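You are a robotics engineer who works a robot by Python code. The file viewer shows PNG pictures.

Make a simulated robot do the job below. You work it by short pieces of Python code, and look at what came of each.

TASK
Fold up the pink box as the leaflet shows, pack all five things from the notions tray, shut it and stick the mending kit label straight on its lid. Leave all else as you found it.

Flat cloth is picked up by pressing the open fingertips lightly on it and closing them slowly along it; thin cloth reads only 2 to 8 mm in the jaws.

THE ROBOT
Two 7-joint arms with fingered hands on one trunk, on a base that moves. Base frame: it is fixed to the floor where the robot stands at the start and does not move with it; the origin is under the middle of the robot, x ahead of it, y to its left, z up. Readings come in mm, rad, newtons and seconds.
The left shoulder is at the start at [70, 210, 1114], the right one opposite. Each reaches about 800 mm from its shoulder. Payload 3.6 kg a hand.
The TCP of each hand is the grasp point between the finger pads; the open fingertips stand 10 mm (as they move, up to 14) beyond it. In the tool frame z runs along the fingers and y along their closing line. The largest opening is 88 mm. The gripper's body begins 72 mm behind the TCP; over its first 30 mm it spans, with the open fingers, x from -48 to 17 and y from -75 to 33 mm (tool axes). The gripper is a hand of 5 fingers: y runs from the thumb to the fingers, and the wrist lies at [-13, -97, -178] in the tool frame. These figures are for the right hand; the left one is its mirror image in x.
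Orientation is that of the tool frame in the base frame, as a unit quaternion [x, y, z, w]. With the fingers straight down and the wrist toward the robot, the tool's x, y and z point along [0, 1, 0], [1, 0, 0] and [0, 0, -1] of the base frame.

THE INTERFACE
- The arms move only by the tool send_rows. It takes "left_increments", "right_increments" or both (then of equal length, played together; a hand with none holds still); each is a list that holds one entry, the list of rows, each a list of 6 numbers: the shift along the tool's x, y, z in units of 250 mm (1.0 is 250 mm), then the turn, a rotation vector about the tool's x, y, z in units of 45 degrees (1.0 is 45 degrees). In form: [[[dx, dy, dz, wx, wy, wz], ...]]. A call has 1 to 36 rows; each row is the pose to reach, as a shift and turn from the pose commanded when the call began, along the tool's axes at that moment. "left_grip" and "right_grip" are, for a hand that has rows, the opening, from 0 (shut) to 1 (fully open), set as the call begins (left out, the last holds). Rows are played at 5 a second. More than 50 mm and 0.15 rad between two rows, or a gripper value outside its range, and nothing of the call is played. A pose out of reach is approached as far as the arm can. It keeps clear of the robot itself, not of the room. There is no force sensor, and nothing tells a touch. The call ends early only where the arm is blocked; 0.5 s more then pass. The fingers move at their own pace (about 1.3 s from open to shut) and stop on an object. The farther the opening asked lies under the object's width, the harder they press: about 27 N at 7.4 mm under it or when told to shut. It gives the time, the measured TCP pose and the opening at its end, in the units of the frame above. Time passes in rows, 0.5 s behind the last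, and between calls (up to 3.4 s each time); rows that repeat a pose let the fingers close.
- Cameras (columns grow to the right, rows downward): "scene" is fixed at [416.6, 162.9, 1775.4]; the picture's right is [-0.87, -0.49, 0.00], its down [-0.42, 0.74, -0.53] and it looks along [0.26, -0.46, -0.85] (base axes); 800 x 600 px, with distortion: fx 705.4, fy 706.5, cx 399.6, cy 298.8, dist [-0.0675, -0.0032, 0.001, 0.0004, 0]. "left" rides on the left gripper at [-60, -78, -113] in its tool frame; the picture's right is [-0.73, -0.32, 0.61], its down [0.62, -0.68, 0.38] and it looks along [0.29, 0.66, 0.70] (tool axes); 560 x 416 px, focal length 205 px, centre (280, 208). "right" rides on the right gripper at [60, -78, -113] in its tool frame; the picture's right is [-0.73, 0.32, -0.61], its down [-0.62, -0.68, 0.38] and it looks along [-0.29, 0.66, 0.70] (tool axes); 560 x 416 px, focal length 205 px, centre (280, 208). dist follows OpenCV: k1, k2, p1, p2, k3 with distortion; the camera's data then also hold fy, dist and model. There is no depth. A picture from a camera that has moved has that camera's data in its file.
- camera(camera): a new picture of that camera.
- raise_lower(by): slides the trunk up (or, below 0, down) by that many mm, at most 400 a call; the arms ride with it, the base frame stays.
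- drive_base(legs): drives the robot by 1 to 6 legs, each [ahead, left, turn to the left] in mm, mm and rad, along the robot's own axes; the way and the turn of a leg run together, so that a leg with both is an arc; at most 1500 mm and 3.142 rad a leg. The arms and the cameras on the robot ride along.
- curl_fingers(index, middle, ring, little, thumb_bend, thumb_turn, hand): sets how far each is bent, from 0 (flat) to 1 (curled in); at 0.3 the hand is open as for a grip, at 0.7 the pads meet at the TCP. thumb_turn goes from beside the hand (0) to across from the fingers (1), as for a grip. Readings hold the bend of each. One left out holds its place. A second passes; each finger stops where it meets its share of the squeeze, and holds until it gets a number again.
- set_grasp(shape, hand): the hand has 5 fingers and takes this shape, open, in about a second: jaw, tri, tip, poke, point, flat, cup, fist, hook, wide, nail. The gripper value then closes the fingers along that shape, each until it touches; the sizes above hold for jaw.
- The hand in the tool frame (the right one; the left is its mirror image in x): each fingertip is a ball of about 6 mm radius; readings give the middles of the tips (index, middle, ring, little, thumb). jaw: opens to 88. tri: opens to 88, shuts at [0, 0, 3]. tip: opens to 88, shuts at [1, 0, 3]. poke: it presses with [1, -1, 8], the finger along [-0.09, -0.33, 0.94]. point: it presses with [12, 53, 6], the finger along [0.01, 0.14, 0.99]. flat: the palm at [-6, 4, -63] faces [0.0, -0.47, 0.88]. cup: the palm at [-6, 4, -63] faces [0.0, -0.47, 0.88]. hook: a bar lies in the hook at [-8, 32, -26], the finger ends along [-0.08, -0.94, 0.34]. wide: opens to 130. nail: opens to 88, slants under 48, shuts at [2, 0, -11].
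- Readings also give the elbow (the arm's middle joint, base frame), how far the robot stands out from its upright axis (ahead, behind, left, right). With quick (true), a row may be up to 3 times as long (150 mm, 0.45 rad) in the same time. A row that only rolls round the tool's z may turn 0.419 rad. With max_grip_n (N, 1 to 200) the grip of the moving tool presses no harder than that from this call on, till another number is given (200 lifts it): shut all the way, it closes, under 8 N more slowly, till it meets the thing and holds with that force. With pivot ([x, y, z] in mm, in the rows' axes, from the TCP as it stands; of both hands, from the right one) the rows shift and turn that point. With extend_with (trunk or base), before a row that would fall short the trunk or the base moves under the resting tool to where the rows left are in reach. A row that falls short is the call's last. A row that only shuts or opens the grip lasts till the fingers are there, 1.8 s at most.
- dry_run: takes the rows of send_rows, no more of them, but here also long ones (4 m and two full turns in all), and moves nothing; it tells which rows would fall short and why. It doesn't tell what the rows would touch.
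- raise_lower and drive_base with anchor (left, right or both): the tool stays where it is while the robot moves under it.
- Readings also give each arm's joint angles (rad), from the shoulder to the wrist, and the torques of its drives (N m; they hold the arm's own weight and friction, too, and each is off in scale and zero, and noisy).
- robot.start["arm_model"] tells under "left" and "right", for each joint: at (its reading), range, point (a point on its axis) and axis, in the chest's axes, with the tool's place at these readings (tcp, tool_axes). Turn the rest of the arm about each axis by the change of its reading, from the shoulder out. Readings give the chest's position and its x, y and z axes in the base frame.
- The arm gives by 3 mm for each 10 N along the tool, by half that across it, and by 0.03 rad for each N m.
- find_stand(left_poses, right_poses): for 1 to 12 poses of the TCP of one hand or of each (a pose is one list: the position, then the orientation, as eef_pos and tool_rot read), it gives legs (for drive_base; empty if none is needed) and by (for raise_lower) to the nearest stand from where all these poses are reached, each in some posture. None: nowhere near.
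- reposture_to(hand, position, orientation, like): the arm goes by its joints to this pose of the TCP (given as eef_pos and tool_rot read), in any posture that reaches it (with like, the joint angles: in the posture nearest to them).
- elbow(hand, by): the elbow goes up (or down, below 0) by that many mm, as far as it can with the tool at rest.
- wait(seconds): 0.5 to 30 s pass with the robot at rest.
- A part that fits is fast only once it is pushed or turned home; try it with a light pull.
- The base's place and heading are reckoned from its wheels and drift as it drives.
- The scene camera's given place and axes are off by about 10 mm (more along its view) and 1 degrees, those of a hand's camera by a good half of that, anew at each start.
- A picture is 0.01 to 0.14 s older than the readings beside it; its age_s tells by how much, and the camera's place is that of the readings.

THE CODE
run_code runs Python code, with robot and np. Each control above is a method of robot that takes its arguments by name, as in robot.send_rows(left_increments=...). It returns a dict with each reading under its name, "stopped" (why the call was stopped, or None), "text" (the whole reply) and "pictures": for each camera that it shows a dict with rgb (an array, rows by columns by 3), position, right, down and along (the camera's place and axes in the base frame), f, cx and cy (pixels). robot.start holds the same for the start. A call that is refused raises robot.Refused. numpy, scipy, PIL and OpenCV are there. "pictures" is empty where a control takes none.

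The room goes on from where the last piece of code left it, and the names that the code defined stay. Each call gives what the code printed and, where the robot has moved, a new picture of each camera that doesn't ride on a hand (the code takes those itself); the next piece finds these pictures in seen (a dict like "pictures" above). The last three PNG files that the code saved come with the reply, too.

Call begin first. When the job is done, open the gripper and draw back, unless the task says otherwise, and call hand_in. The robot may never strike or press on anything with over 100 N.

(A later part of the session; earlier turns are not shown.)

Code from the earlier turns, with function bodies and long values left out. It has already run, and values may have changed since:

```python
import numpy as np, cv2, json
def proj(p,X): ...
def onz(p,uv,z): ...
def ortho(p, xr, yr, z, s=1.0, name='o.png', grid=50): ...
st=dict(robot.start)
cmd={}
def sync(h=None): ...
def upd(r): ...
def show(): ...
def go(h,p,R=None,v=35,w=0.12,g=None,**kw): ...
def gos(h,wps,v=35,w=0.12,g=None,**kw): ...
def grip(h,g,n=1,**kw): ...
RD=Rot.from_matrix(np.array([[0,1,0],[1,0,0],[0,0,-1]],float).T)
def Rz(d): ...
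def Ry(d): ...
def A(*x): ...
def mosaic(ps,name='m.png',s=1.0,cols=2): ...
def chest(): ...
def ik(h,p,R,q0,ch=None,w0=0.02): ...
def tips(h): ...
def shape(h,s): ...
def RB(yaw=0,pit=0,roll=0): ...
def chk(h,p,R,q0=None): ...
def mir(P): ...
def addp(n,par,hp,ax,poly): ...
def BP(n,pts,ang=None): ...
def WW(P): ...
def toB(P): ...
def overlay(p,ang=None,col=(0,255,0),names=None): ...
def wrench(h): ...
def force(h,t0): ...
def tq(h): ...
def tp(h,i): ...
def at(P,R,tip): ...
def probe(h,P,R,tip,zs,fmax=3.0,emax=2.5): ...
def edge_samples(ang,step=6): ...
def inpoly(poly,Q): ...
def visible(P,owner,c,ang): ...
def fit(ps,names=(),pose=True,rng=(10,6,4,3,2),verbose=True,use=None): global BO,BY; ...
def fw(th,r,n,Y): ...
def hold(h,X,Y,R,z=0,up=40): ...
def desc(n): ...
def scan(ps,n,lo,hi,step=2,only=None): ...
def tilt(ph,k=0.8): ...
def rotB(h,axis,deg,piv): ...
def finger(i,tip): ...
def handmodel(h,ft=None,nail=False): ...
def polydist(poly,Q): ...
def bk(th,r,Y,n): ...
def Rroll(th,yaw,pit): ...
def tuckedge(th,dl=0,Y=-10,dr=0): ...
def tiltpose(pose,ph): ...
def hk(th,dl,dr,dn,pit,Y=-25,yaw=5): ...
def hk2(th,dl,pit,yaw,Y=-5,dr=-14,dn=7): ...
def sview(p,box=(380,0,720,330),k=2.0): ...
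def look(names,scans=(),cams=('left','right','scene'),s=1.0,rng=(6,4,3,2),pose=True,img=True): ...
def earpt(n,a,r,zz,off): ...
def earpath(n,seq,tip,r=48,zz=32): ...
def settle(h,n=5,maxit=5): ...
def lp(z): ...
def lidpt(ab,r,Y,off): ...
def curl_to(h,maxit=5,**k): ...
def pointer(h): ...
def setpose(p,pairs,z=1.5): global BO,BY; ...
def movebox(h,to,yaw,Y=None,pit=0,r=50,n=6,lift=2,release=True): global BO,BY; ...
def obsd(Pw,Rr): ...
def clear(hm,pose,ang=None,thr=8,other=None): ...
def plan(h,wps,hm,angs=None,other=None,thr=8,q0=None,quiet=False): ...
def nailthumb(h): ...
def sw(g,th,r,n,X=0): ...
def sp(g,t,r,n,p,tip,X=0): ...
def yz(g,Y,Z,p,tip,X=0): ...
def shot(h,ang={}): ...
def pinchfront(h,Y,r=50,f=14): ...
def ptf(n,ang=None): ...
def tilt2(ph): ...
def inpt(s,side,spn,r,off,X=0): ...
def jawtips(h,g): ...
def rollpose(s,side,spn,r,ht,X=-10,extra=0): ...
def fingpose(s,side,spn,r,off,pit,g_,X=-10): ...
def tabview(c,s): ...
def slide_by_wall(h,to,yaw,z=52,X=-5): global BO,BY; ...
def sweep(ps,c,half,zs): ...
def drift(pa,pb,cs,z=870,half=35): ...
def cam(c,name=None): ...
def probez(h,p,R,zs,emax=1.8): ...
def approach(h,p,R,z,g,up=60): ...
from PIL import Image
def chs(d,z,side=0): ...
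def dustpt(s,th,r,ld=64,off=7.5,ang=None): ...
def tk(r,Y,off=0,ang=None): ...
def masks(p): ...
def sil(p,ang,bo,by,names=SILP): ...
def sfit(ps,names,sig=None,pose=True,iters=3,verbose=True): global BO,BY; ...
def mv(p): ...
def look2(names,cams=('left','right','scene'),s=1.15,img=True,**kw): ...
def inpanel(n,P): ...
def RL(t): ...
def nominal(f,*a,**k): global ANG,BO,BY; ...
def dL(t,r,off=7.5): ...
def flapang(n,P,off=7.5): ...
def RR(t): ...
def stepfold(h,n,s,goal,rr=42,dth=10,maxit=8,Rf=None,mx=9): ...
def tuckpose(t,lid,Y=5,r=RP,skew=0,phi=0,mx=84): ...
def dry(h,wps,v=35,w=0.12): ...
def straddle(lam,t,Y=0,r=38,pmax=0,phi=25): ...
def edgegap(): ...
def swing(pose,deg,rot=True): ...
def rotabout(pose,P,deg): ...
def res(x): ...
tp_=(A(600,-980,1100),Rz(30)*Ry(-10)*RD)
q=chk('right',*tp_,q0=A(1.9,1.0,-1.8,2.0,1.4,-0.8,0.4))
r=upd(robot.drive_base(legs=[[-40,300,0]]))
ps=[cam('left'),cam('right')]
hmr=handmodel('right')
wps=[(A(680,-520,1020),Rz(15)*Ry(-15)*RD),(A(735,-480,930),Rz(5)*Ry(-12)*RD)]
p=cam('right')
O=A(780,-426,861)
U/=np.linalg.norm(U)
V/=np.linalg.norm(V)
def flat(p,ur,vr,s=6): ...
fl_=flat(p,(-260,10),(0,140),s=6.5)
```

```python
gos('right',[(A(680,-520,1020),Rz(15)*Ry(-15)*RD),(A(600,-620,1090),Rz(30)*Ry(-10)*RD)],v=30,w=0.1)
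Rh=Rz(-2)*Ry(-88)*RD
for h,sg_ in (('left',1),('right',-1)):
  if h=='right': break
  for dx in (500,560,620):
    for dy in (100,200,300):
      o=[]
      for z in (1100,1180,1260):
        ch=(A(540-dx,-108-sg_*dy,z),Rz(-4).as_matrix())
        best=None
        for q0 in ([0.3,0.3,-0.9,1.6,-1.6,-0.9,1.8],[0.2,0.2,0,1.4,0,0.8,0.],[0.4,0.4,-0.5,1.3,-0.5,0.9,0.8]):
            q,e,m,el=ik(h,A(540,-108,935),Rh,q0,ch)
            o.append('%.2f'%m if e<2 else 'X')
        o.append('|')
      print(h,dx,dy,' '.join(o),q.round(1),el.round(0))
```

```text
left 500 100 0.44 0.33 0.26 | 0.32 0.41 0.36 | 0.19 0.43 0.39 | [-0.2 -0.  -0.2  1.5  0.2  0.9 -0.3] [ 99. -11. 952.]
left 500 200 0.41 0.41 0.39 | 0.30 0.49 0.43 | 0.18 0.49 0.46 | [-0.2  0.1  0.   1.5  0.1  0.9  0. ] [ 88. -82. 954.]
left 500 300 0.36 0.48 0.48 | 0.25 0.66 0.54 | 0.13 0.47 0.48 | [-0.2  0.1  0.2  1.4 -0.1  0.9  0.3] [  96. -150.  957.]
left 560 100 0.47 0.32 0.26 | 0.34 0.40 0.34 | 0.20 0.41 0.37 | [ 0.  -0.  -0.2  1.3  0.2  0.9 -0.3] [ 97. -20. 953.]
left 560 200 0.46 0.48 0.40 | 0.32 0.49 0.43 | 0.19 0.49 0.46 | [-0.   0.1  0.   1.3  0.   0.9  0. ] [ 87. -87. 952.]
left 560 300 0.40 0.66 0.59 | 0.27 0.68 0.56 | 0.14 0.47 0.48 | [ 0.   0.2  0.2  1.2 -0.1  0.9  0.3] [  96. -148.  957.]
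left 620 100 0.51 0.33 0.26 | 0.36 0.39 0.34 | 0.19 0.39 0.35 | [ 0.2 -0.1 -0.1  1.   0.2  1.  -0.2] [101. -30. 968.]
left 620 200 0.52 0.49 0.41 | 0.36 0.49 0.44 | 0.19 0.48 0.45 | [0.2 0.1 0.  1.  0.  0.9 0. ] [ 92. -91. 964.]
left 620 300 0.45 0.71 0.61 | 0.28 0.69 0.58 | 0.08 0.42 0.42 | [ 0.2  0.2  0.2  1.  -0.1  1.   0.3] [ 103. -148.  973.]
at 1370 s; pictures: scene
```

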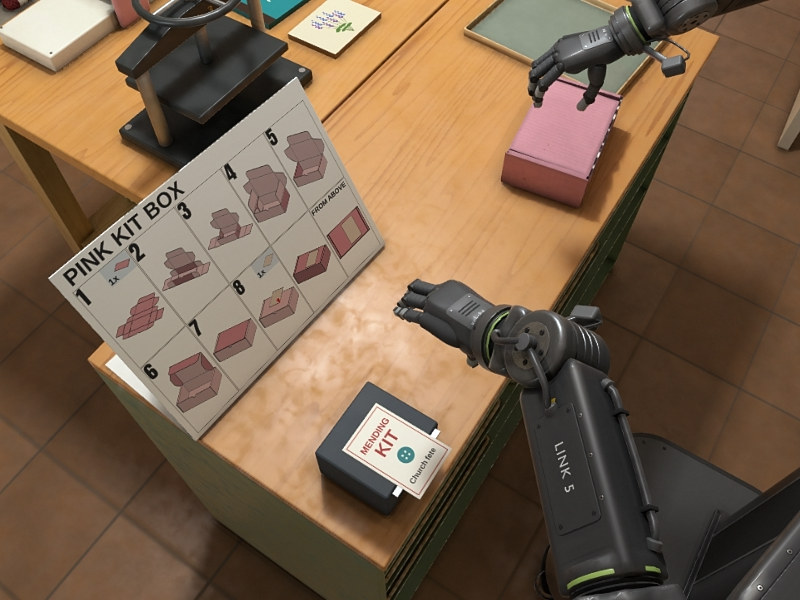

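```python
s_=cam('scene');print(onz(s_,(785,148),0),onz(s_,(716,37),861))
# to about x=10,y=-250
x,y,th=st['robot x, y, heading'];dv=Rz(-np.degrees(th)).apply([10-x,-250-y,0]);print(dv)
r=upd(robot.drive_base(legs=[[float(dv[0]),float(dv[1]),0]]));sync('left');sync('right');print(r['stopped'],st['robot x, y, heading'])
upd(robot.raise_lower(by=-50));sync('left');sync('right');show()
wps=[(A(560,-290,1020),Rz(50)*Ry(-5)*RD),(A(590,-215,985),Rz(55)*Ry(0)*RD)]
hmr=handmodel('right');hml=handmodel('left')
print(plan('right',wps,hmr,thr=20,other=(hml,cmd['left'])))
```

```text
[   87.13 -2055.85     0.  ] [  449.2  -1235.19   861.  ]
[-87.85 171.22   0.  ]
None [8.6, -250.9, -0.078]
left [ 506.9  -40.5 1039.7] err [0. 0. 0.] rot [0. 0. 0.] w 80.8 q [ 1.4   1.42 -1.55  2.33  0.75 -0.82  0.95]
right [ 525.8 -446.1 1041.6] err [0. 0. 0.] rot [0. 0. 0.] w 53.2 q [ 1.47  1.06 -1.54  2.04  1.11 -0.8   0.55]
0 [-32. 474. 159.] q [ 1.5  0.6 -1.6  1.7  1.3 -0.8  0.2] e0 m0.59 {}
1 [  1. 548. 124.] q [ 1.4  0.2 -1.6  1.3  1.4 -0.9  0. ] e0 m0.55 {}
True
at 1373 s; pictures: scene
```

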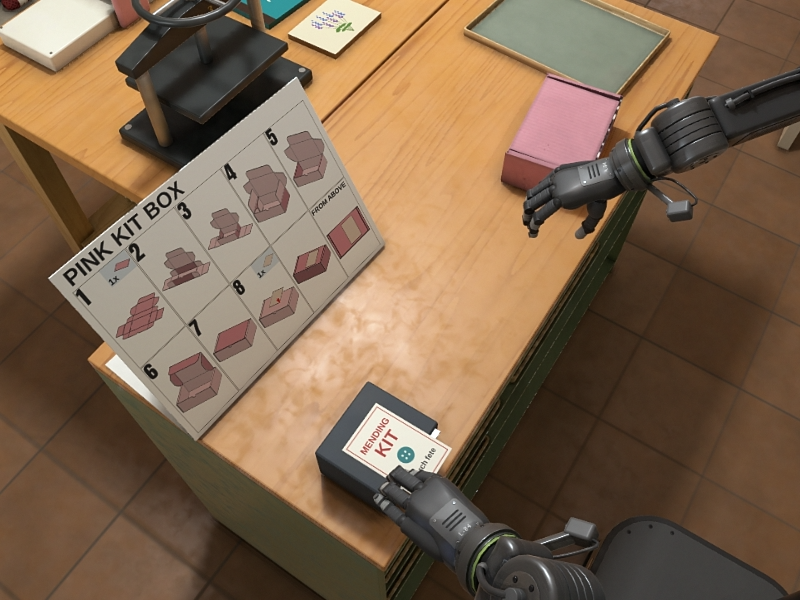

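```python
go('left',A(480,10,1110),v=25)
tp_=(A(450,-60,1100),Rh)
q=chk('left',*tp_,q0=A(0.2,0.2,0,1.6,0,0.8,0.))
r=upd(robot.reposture_to(hand='left',position=tp_[0].tolist(),orientation=Rh.as_quat().tolist(),like=q.tolist()));sync('left');print(r['stopped'])
shape('left','tri');grip('left',0.4,4,max_grip_n=200)
go('left',A(440,-105,940),Rh,v=20)
gos('right',wps,v=25,w=0.08);show()
ps=[cam('left'),cam('right'),cam('scene')]
mosaic(ps[:2],s=1.7,cols=2)
ortho(ps[1],(500,690),(-200,-30),935,s=5,grid=20)
```

```text
left [ 450.  -60. 1100.] q [-0.47  0.02  0.06  2.38  0.1   0.27 -0.06] err 0.0 margin 0.13 elbow [-14.78 -28.2  940.51]
Traceback (most recent call last):
  File "code197", line 4, in <module>
    r=upd(robot.reposture_to(hand='left',position=tp_[0].tolist(),orientation=Rh.as_quat().tolist(),like=q.tolist()));sync('left');print(r['stopped'])
          ~~~~~~~~~~~~~~~~~~^^^^^^^^^^^^^^^^^^^^^^^^^^^^^^^^^^^^^^^^^^^^^^^^^^^^^^^^^^^^^^^^^^^^^^^^^^^^^^^^^^^^^^^^
Refused: it found no way there; nothing moved
at 1375 s; pictures: scene
```

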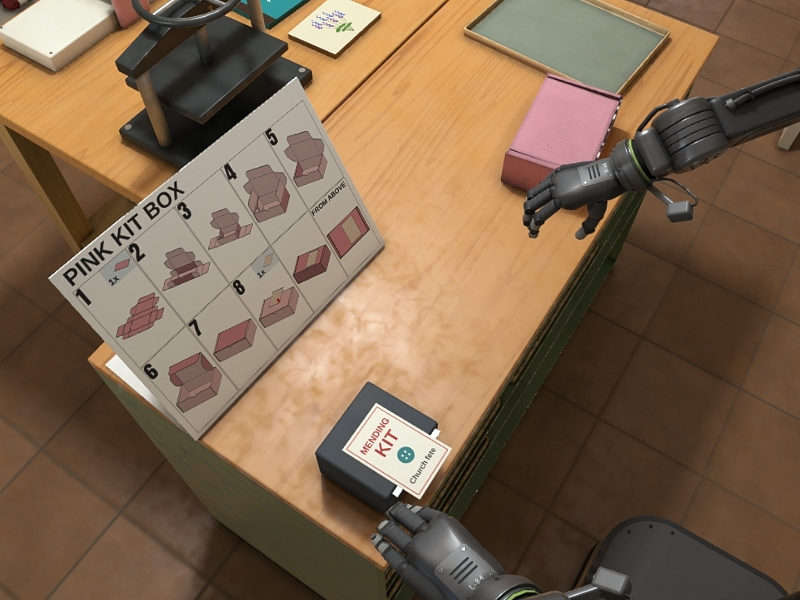

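```python
for P_ in [A(580,20,1130),A(600,40,1160),A(620,60,1180)]:
    q=chk('left',P_,Rh,q0=A(0.4,0.3,0,1.6,0,0.3,0.))
    try:
        r=upd(robot.reposture_to(hand='left',position=P_.tolist(),orientation=Rh.as_quat().tolist(),like=q.tolist()));sync('left');print(r['stopped']);break
    except robot.Refused as e: print(e)
show()
```

```text
left [ 580.   20. 1130.] q [-0.02  0.25  0.2   2.03  0.16  0.14  0.13] err 0.0 margin 0.48 elbow [127.61  34.56 930.89]
it found no way there; nothing moved
left [ 600.   40. 1160.] q [0.08 0.33 0.21 2.   0.18 0.06 0.18] err 0.0 margin 0.52 elbow [156.25  54.29 941.38]
it found no way there; nothing moved
left [ 620.   60. 1180.] q [0.16 0.4  0.21 1.93 0.2  0.04 0.22] err 0.0 margin 0.58 elbow [179.63  73.21 954.71]
it found no way there; nothing moved
left [ 478.6    8.8 1108.4] err [-1.4 -1.2 -1.6] rot [0.09 0.07 0.01] w 80.8 q [ 1.52  1.64 -1.41  2.37  1.17 -0.85  0.63]
right [ 526.  -445.9 1041.6] err [0.2 0.2 0. ] rot [0. 0. 0.] w 53.2 q [ 1.47  1.06 -1.54  2.04  1.11 -0.79  0.55]
at 1375 s; pictures: scene
```

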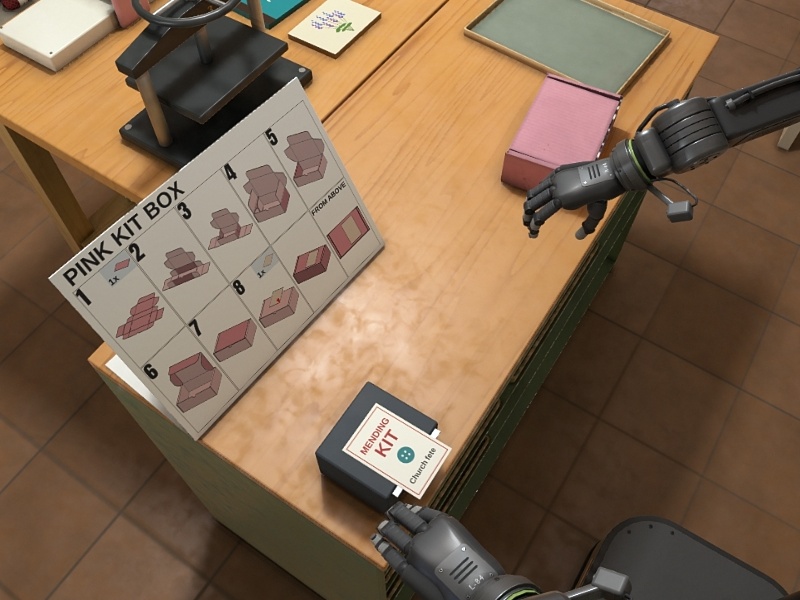

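```python
wps=[(A(560,10,1120),Rz(-25)*Ry(-35)*RD),(A(600,0,1110),Rz(-20)*Ry(-65)*RD),(A(600,-20,1100),Rz(-10)*Ry(-85)*RD)]
print(plan('left',wps,hml,thr=20));dry('left',wps,v=25,w=0.1)
gos('left',wps,v=25,w=0.1);show();print(st['left_elbow'])
r=upd(robot.elbow(hand='left',by=-200));sync('left');show();print(st['left_elbow'],r['stopped'])
```

```text
0 [-19. 774. 259.] q [ 1.4  1.6 -1.5  2.2  0.8 -0.4  0.7] e0 m0.36 {}
1 [ 21. 762. 249.] q [ 0.9  1.4 -1.3  2.  -1.2 -0.6  2.5] e0 m0.48 {}
2 [ 20. 742. 239.] q [ 0.5  1.1 -1.   1.9 -1.4 -1.   2.4] e0 m0.41 {}
True
14
every row is in reach
left fingertips at the last pose, as now bent (base frame): [[606.0, -27.0, 1144.0], [607.0, -13.0, 1145.0], [608.0, 1.0, 1145.0], [594.0, 17.0, 1146.0], [598.0, -20.0, 1053.0]]
left [ 598.   -20.2 1099.3] err [-2.  -0.2 -0.7] rot [ 0.12 -0.06 -0.23] w 80.8 q [ 0.98  1.18 -1.57  1.94 -1.34 -1.21  2.41]
right [ 525.9 -446.  1041.7] err [0.1 0.1 0.1] rot [0. 0. 0.] w 53.2 q [ 1.48  1.06 -1.54  2.04  1.11 -0.8   0.55]
[238.0, 217.4, 1146.2]
left [ 598.4  -19.8 1098.4] err [0. 0. 0.] rot [0. 0. 0.] w 80.8 q [ 0.01  0.49 -0.04  1.93 -2.25 -0.27  2.71]
right [ 526.  -446.  1041.5] err [ 0.2  0.1 -0.1] rot [0. 0. 0.] w 53.2 q [ 1.48  1.06 -1.54  2.04  1.11 -0.8   0.55]
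[137.7, 91.1, 954.1] None
at 1380 s; pictures: scene
```

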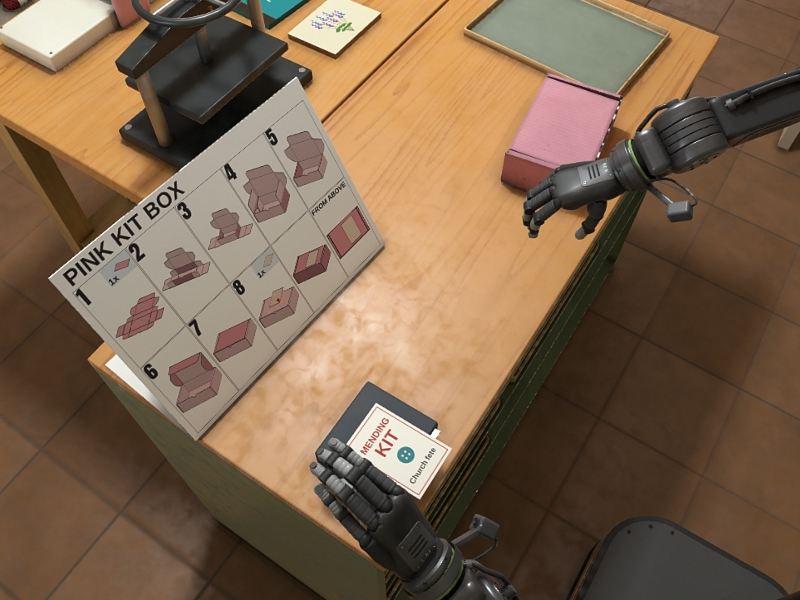

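```python
ok=False
for P_,R_ in [(A(590,-20,1100),Rh),(A(590,-20,1120),Rz(-10)*Ry(-75)*RD),(A(590,-20,1100),Rz(-20)*Ry(-72)*RD)]:
    q=chk('left',P_,R_,q0=A(0.0,0.4,0,1.9,0.8,0.3,-0.4))
    try:
        r=upd(robot.reposture_to(hand='left',position=P_.tolist(),orientation=R_.as_quat().tolist(),like=q.tolist()));sync('left');print(r['stopped']);ok=True;break
    except robot.Refused as e: print(e)
show()
```

```text
left [ 590.  -20. 1100.] q [-0.01  0.29  0.01  1.96  0.76  0.28 -0.52] err 0.0 margin 0.55 elbow [130.51  40.65 931.02]
None
left [ 590.2  -20.  1100.3] err [0. 0. 0.] rot [0. 0. 0.] w 80.8 q [-0.01  0.28  0.02  1.96  0.72  0.27 -0.48]
right [ 526.  -446.3 1041.6] err [ 0.2 -0.2  0. ] rot [0. 0. 0.] w 53.2 q [ 1.48  1.06 -1.54  2.04  1.12 -0.8   0.55]
at 1383 s; pictures: scene
```

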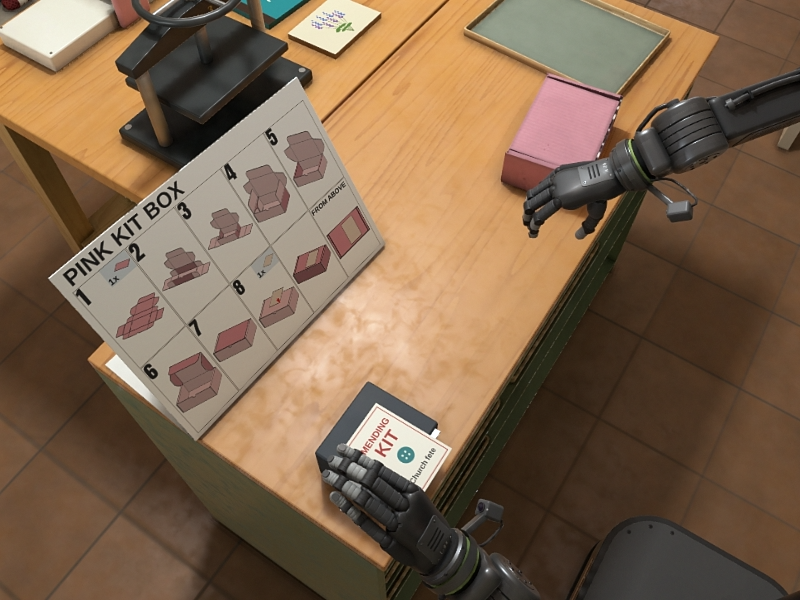

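```python
shape('left','tri');grip('left',0.4,4,max_grip_n=200)
hml=handmodel('left')
wl=[(A(480,-80,1040),Rh),(A(465,-100,940),Rh)]
print(plan('left',wl,hml,thr=20));dry('left',wl,v=20)
gos('left',wl,v=20)
wps=[(A(560,-300,1020),Rz(50)*Ry(-5)*RD),(A(610,-225,985),Rz(60)*Ry(0)*RD)]
print(plan('right',wps,hmr,thr=20,other=(hml,cmd['left'])))
gos('right',wps,v=25,w=0.08);show()
ps=[cam('left'),cam('right'),cam('scene')]
mosaic(ps[:2],s=1.7,cols=2)
_=ortho(ps[1],(500,690),(-200,-30),935,s=5,grid=20)
```

```text
0 [-103.  688.  179.] q [-0.4  0.2 -0.1  2.1  0.6  0.5 -0.6] e0 m0.39 {}
1 [-118.  668.   79.] q [-0.4  0.2 -0.3  1.8  0.5  0.9 -0.5] e0 m0.54 {}
True
13
every row is in reach
left fingertips at the last pose, as now bent (base frame): [[469.0, -107.0, 964.0], [468.0, -93.0, 963.0], [419.0, -77.0, 936.0], [413.0, -68.0, 935.0], [466.0, -100.0, 916.0]]
0 [-33. 464. 159.] q [ 1.5  0.6 -1.6  1.7  1.3 -0.8  0.2] e0 m0.59 {}
1 [ 21. 537. 124.] q [ 1.4  0.2 -1.5  1.1  1.6 -0.9 -0.2] e0 m0.53 {}
True
left [465.4 -98.9 940.8] err [0.4 1.1 0.8] rot [-0.15  0.18 -0.06] w 33.9 q [-0.36  0.24 -0.28  1.78  0.52  0.89 -0.48]
right [ 611.4 -225.7  986.1] err [ 1.4 -0.7  1.1] rot [ 0.22 -0.06 -0.16] w 53.2 q [ 1.42  0.2  -1.53  1.16  1.55 -0.88 -0.21]
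at 1392 s; pictures: scene, m.png, o.png
```

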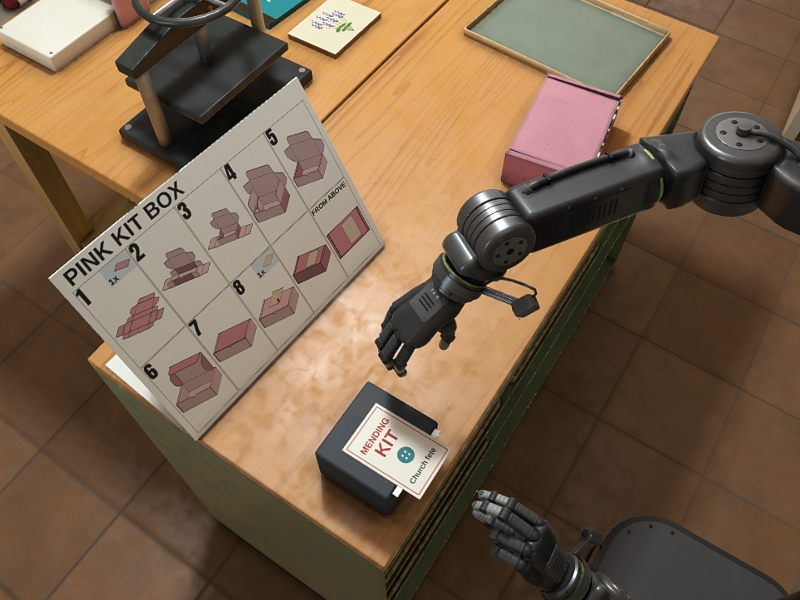

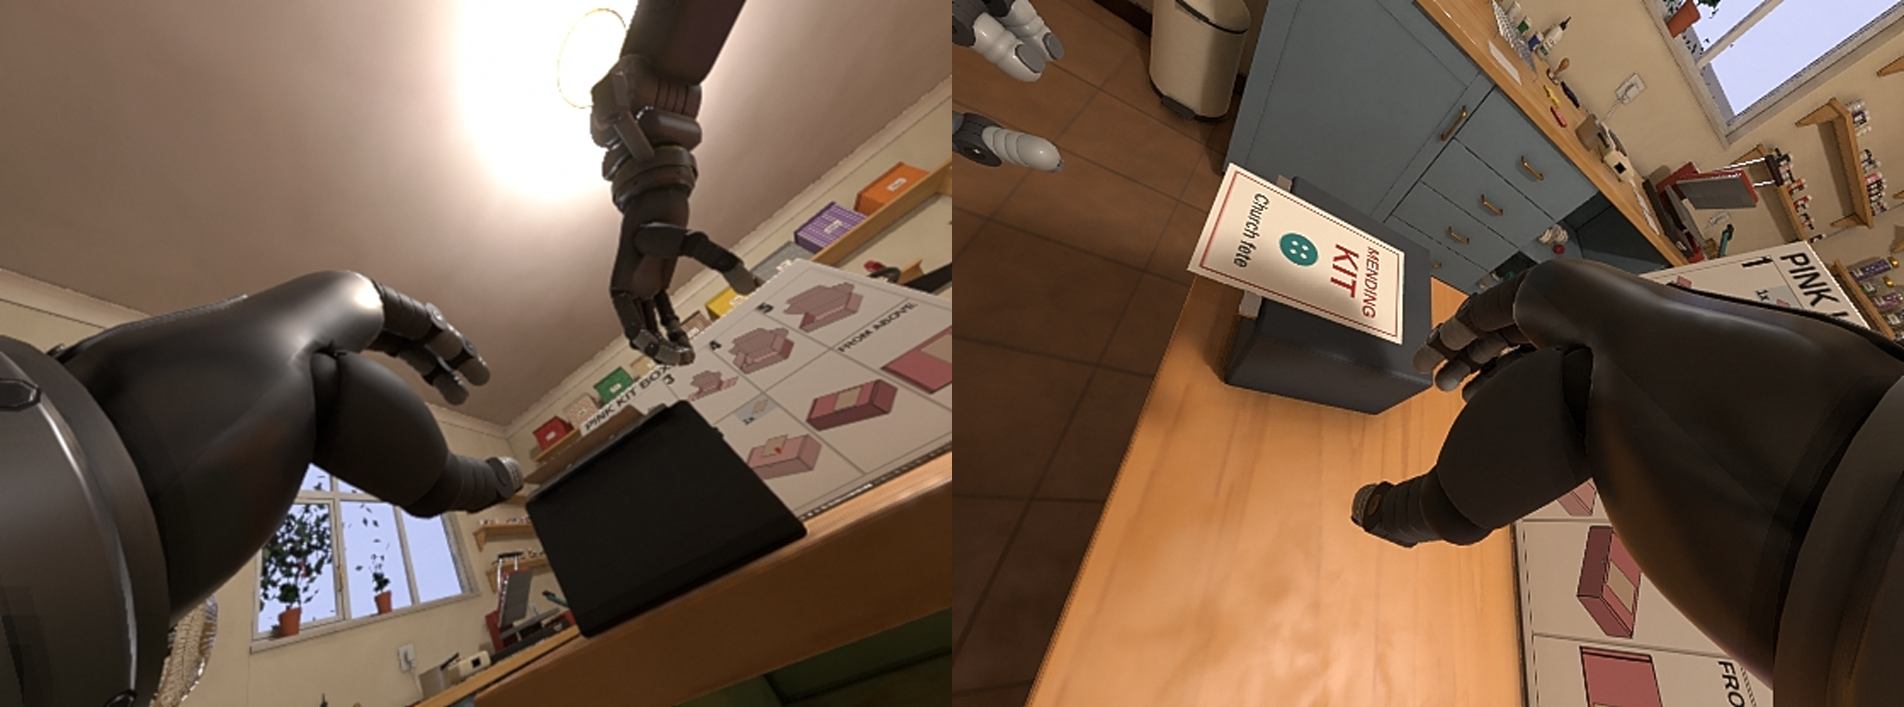

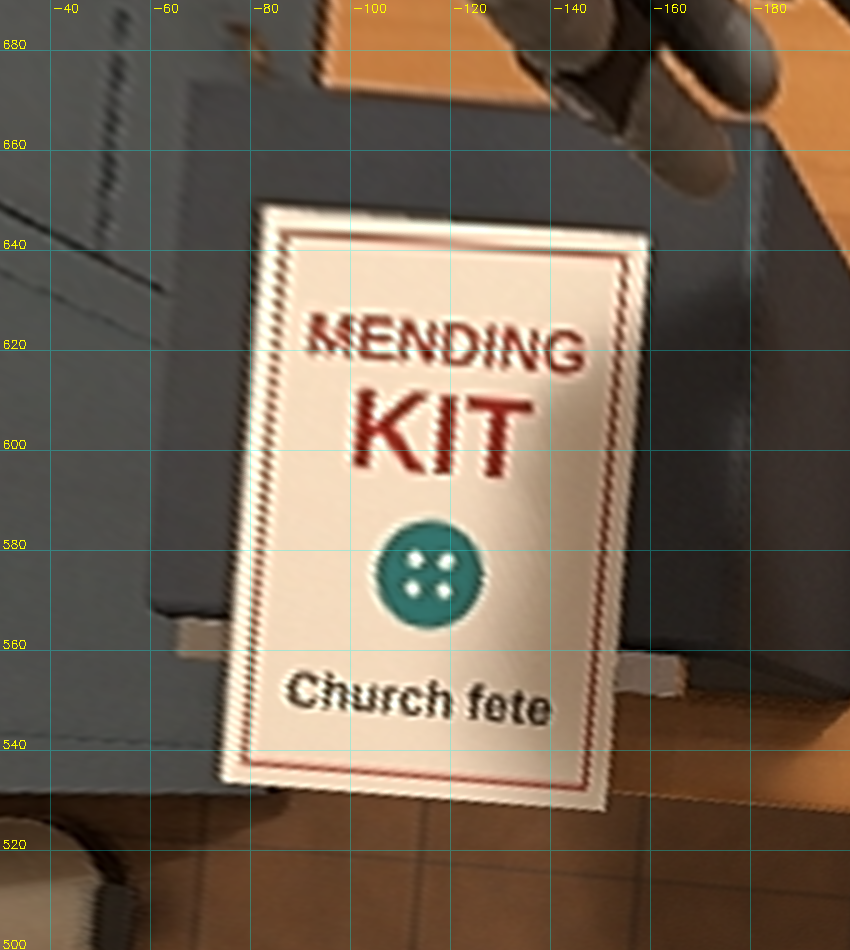

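```python
pA=ps[1]
go('right',A(560,-235,950),Rz(72)*Ry(-18)*RD,v=20,w=0.08)
go('left',A(500,-110,938),Rz(-4.2)*Ry(-90)*RD,v=12)
pB=cam('right');show()
im=cv2.resize(pB['rgb'],None,fx=3,fy=3,interpolation=cv2.INTER_CUBIC)
for uv in proj(pB,tips('left')[[0,1,4]]): cv2.circle(im,(int(uv[0]*3+1),int(uv[1]*3+1)),4,(0,255,0),-1)
for uv in proj(pB,A([649,-82,935],[643,-160,935],[528,-151,935],[534,-74,935])): cv2.circle(im,(int(uv[0]*3+1),int(uv[1]*3+1)),3,(0,0,255),-1)
Image.fromarray(im[:900,:1300]).save('r.png')
```

```text
left [ 500.1 -110.4  938. ] err [ 0.1 -0.4  0. ] rot [-0.17  0.18  0.02] w 33.9 q [-0.22  0.24 -0.31  1.66  0.5   0.9  -0.42]
right [ 561.2 -233.8  949.1] err [ 1.2  1.2 -0.9] rot [ 0.17 -0.04 -0.29] w 53.2 q [ 1.17  0.44 -1.41  1.44  1.7  -0.63 -0.61]
at 1396 s; pictures: scene, r.png
```

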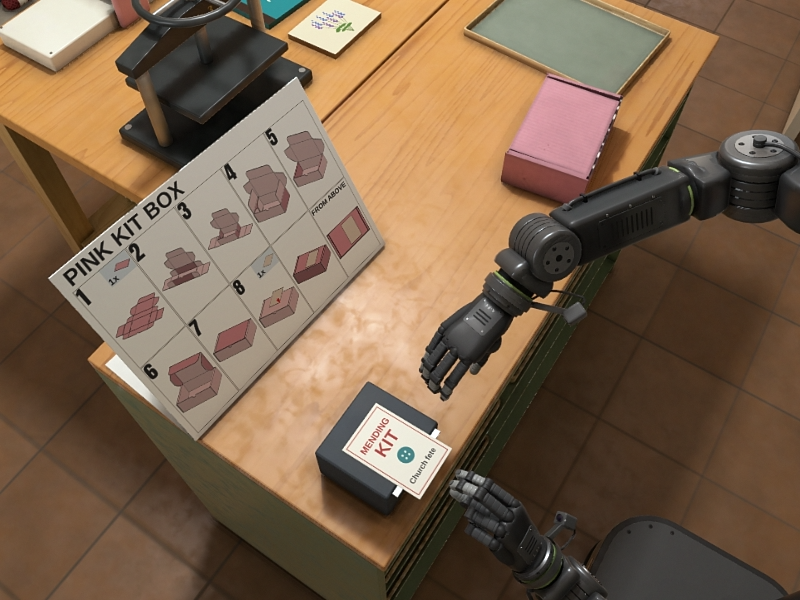

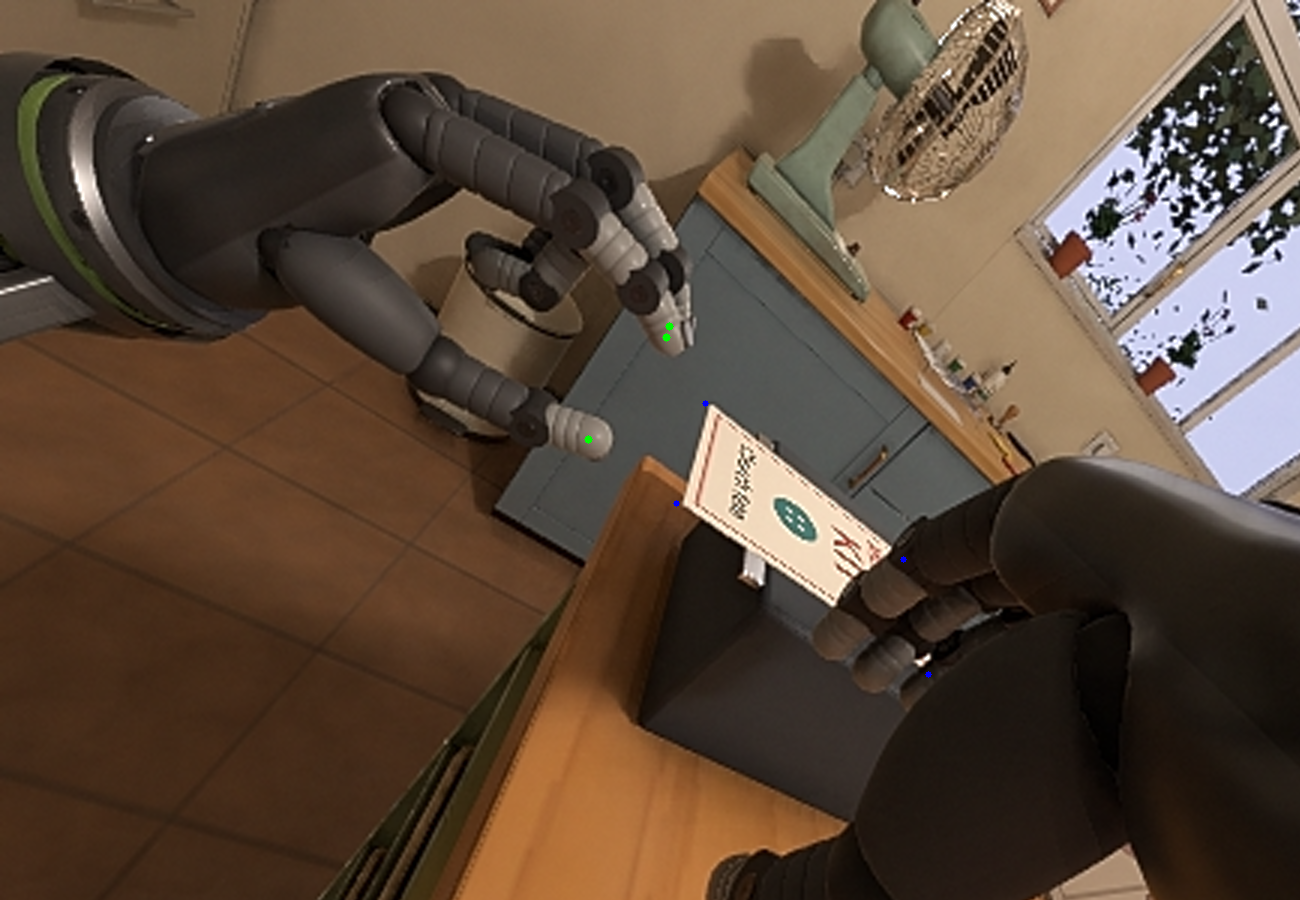

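```python
RL0=Rz(-4.2)*Ry(-90)*RD
dl=Rz(-4.2).apply([1,0,0])
edge=A(531.5,-112.5,935.5)
grip('left',0.25,3)
go('left',edge+dl*(-20),RL0,v=10);go('left',edge+dl*9,RL0,v=5)
show();print(tips('left'))
pB=cam('right')
im=cv2.resize(pB['rgb'],None,fx=4,fy=4,interpolation=cv2.INTER_CUBIC)
Image.fromarray(im[200:1000,400:1400]).save('r.png')
```

```text
left [ 540.1 -112.7  936.1] err [-0.38  0.46  0.6 ] rot [-0.17  0.18  0.02] w 23.0 q [-0.1   0.22 -0.32  1.53  0.5   0.89 -0.39]
right [ 561.2 -233.7  949. ] err [ 1.2  1.3 -1. ] rot [ 0.17 -0.04 -0.29] w 53.2 q [ 1.17  0.44 -1.41  1.44  1.7  -0.63 -0.61]
[[ 542.41 -120.24  952.91]
 [ 544.35 -105.94  953.07]
 [ 494.84  -88.35  930.17]
 [ 490.7   -77.72  929.25]
 [ 541.91 -113.39  919.5 ]]
at 1400 s; pictures: scene, r.png
```

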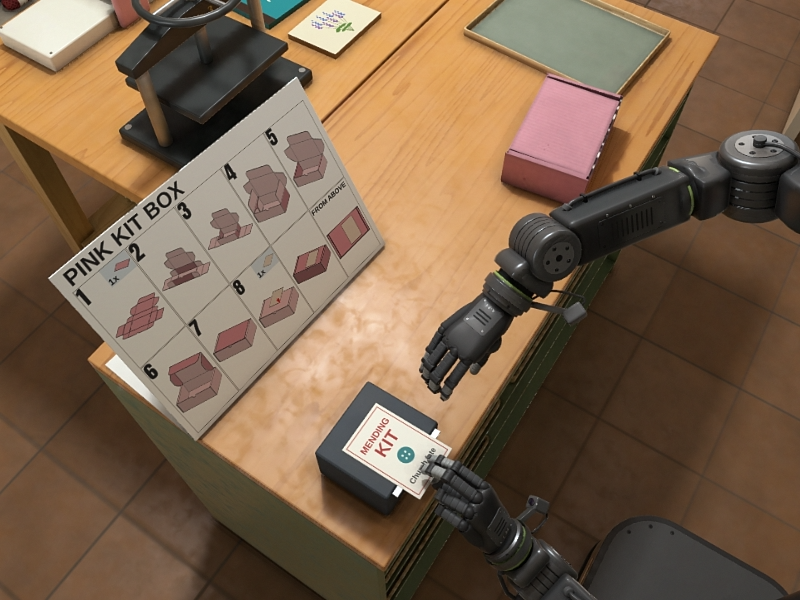

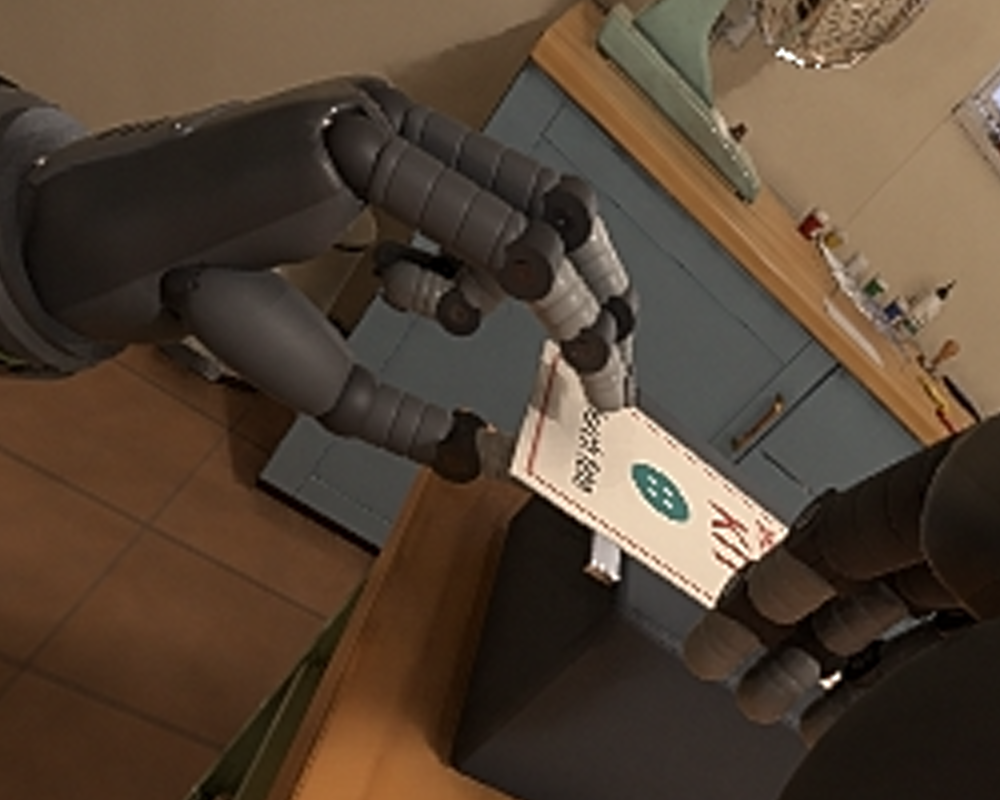

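```python
go('right',A(590,-235,985),Rz(62)*Ry(-8)*RD,v=15,w=0.08)
go('left',edge+dl*11,RL0,v=4)
p0_=cam('right')
grip('left',0,6,max_grip_n=15);print(st['left_fingertips'])
p1=cam('right');t0=tq('left')
go('left',edge+dl*4+A(0,0,3),RL0,v=2);show();print(force('left',t0))
p2=cam('right')
go('left',edge+dl*-4+A(0,0,7),RL0,v=2);show();print(force('left',t0))
p3=cam('right')
mosaic([q['rgb'][20:260,60:340] for q in (p0_,p1,p2,p3)],s=3,cols=2)
```

```text
[[-6.3, 3.8, 2.9], [8.5, 4.3, 2.5], [20.7, -5.6, -51.8], [29.7, -5.9, -57.2], [-0.6, -4.0, 2.1]]
left [ 535.  -112.9  936.8] err [-0.49 -0.11 -1.7 ] rot [-0.11  0.23  0.07] w 0.2 q [-0.12  0.22 -0.31  1.57  0.5   0.87 -0.41]
right [ 589.4 -234.9  984.2] err [-0.6  0.1 -0.8] rot [-0.08  0.02 -0.19] w 53.2 q [ 1.39  0.35 -1.54  1.38  1.54 -0.73 -0.19]
[ 0.6  -0.17 -0.56]
left [ 526.5 -112.   942.2] err [-1.01  0.21 -0.3 ] rot [-0.11  0.23  0.07] w 0.2 q [-0.14  0.22 -0.3   1.61  0.5   0.86 -0.41]
right [ 589.1 -234.9  984.5] err [-0.9  0.1 -0.5] rot [-0.08  0.02 -0.19] w 53.2 q [ 1.39  0.35 -1.54  1.38  1.54 -0.73 -0.19]
[ 2.57  0.04 -0.64]
at 1406 s; pictures: scene, m.png
```

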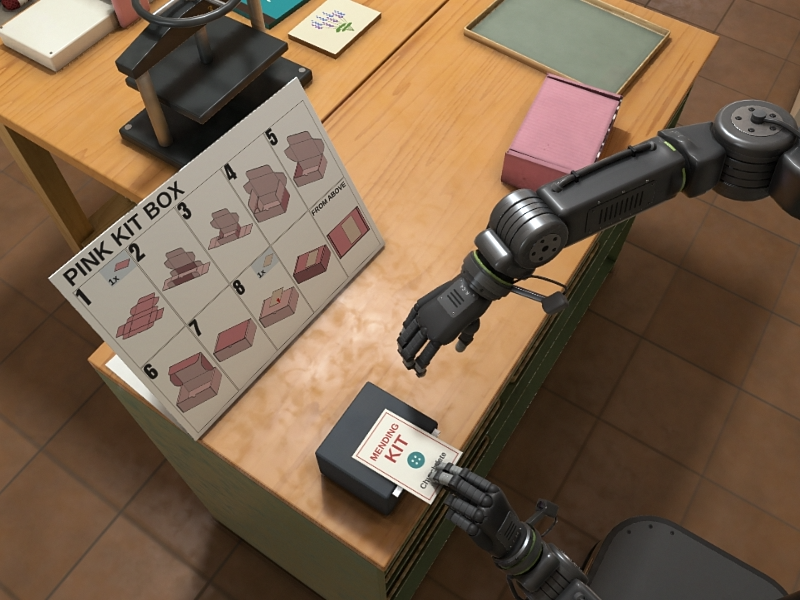

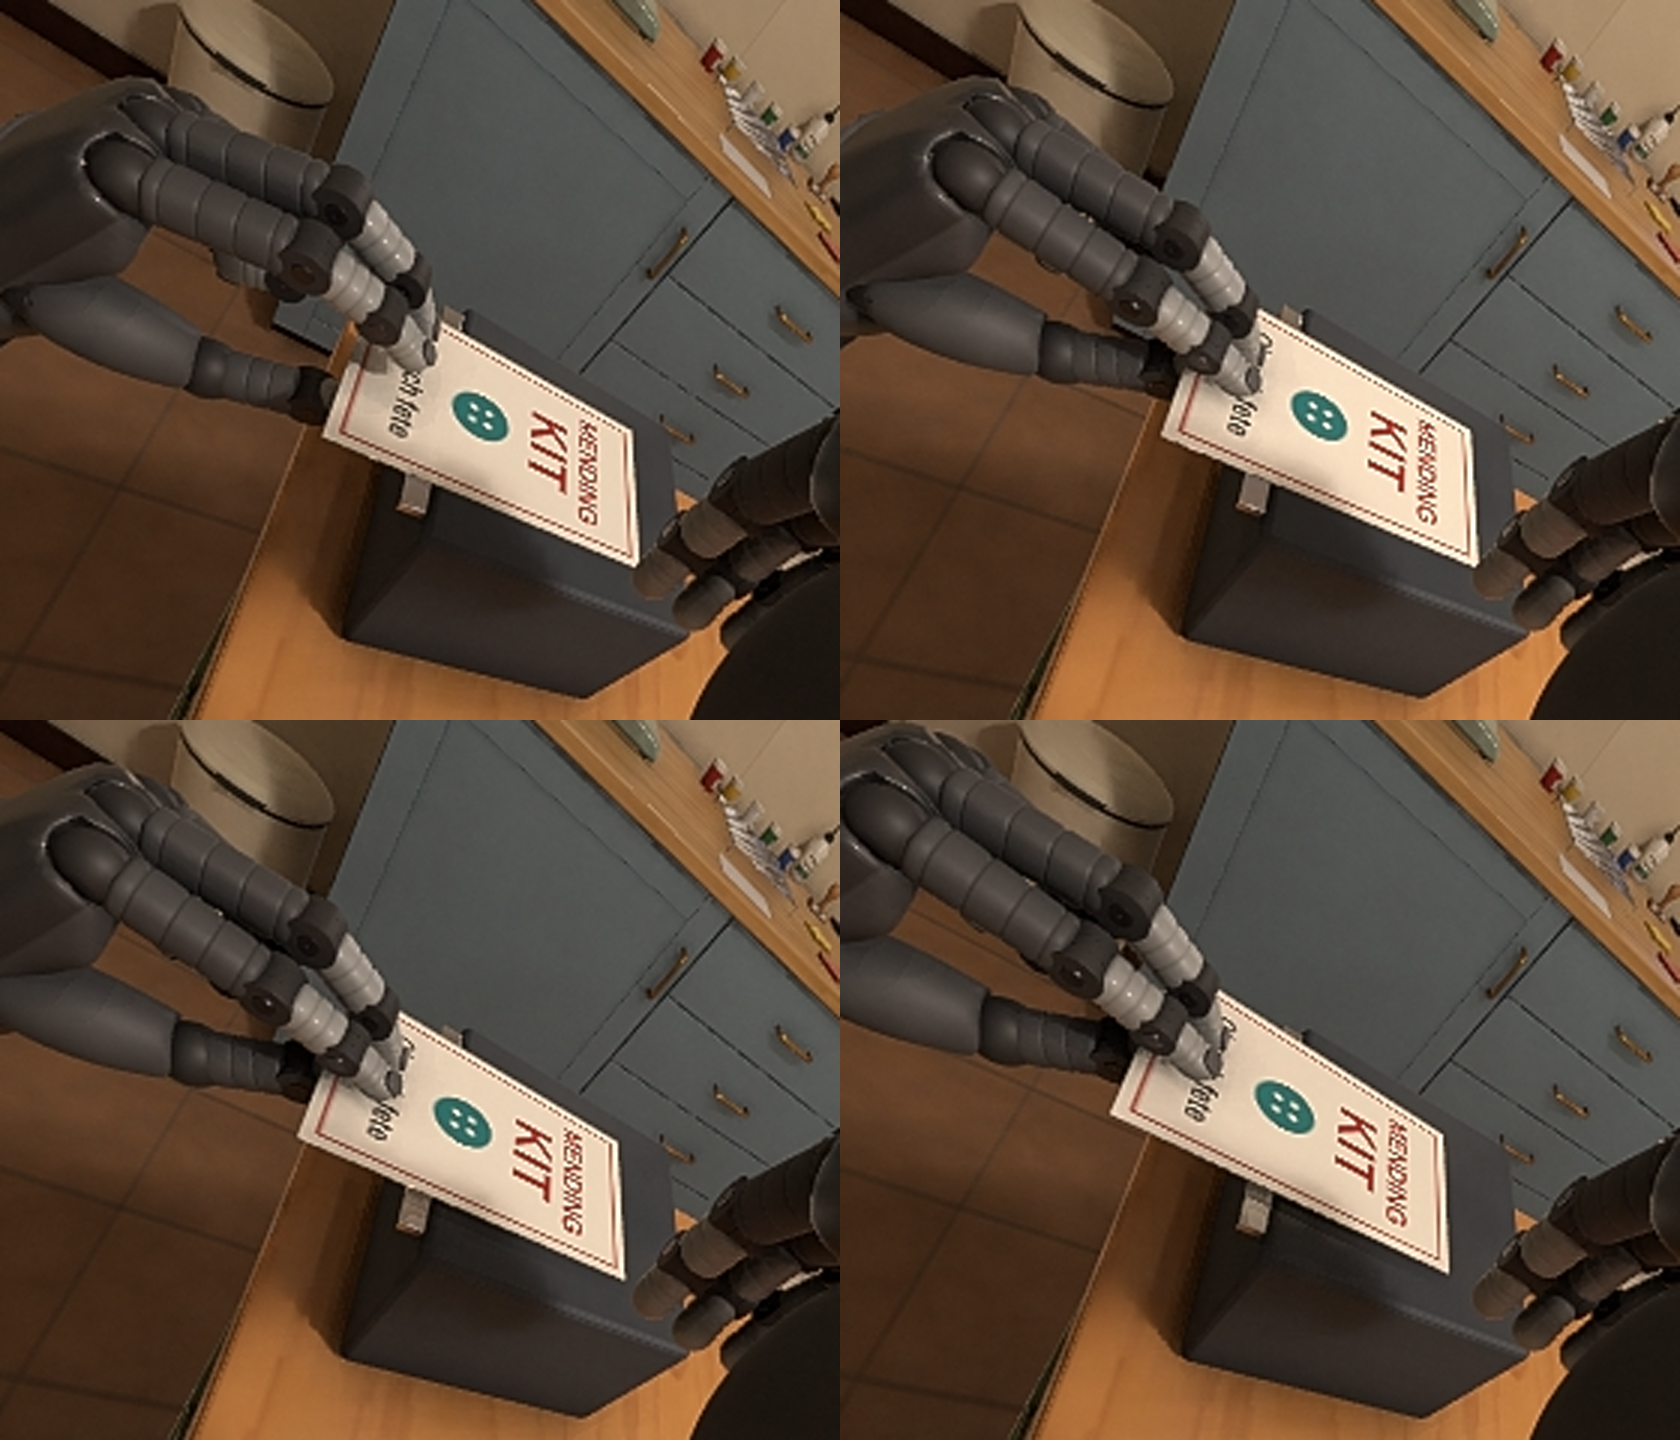

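```python
go('left',edge+dl*0+A(0,0,50),RL0,v=5);show()
pa=cam('right');upd(robot.wait(seconds=3));pb=cam('right');sc=cam('scene')
print(st['left_fingertips'])
mosaic([q['rgb'][0:240,60:340] for q in (pa,pb)],s=3.3,cols=2)
```

```text
left [ 531.8 -114.1  984.3] err [ 0.3 -1.6 -1.2] rot [-0.05  0.17  0.13] w 0.2 q [-0.16  0.21 -0.26  1.77  0.53  0.71 -0.47]
right [ 589.2 -234.9  984.4] err [-0.8  0.1 -0.6] rot [-0.08  0.02 -0.19] w 53.2 q [ 1.39  0.35 -1.54  1.38  1.54 -0.73 -0.19]
[[-7.1, 2.5, 3.1], [8.4, 3.3, 3.3], [21.4, -3.6, -54.7], [31.5, -3.1, -59.5], [-0.2, -3.5, 1.7]]
at 1412 s; pictures: scene, m.png
```

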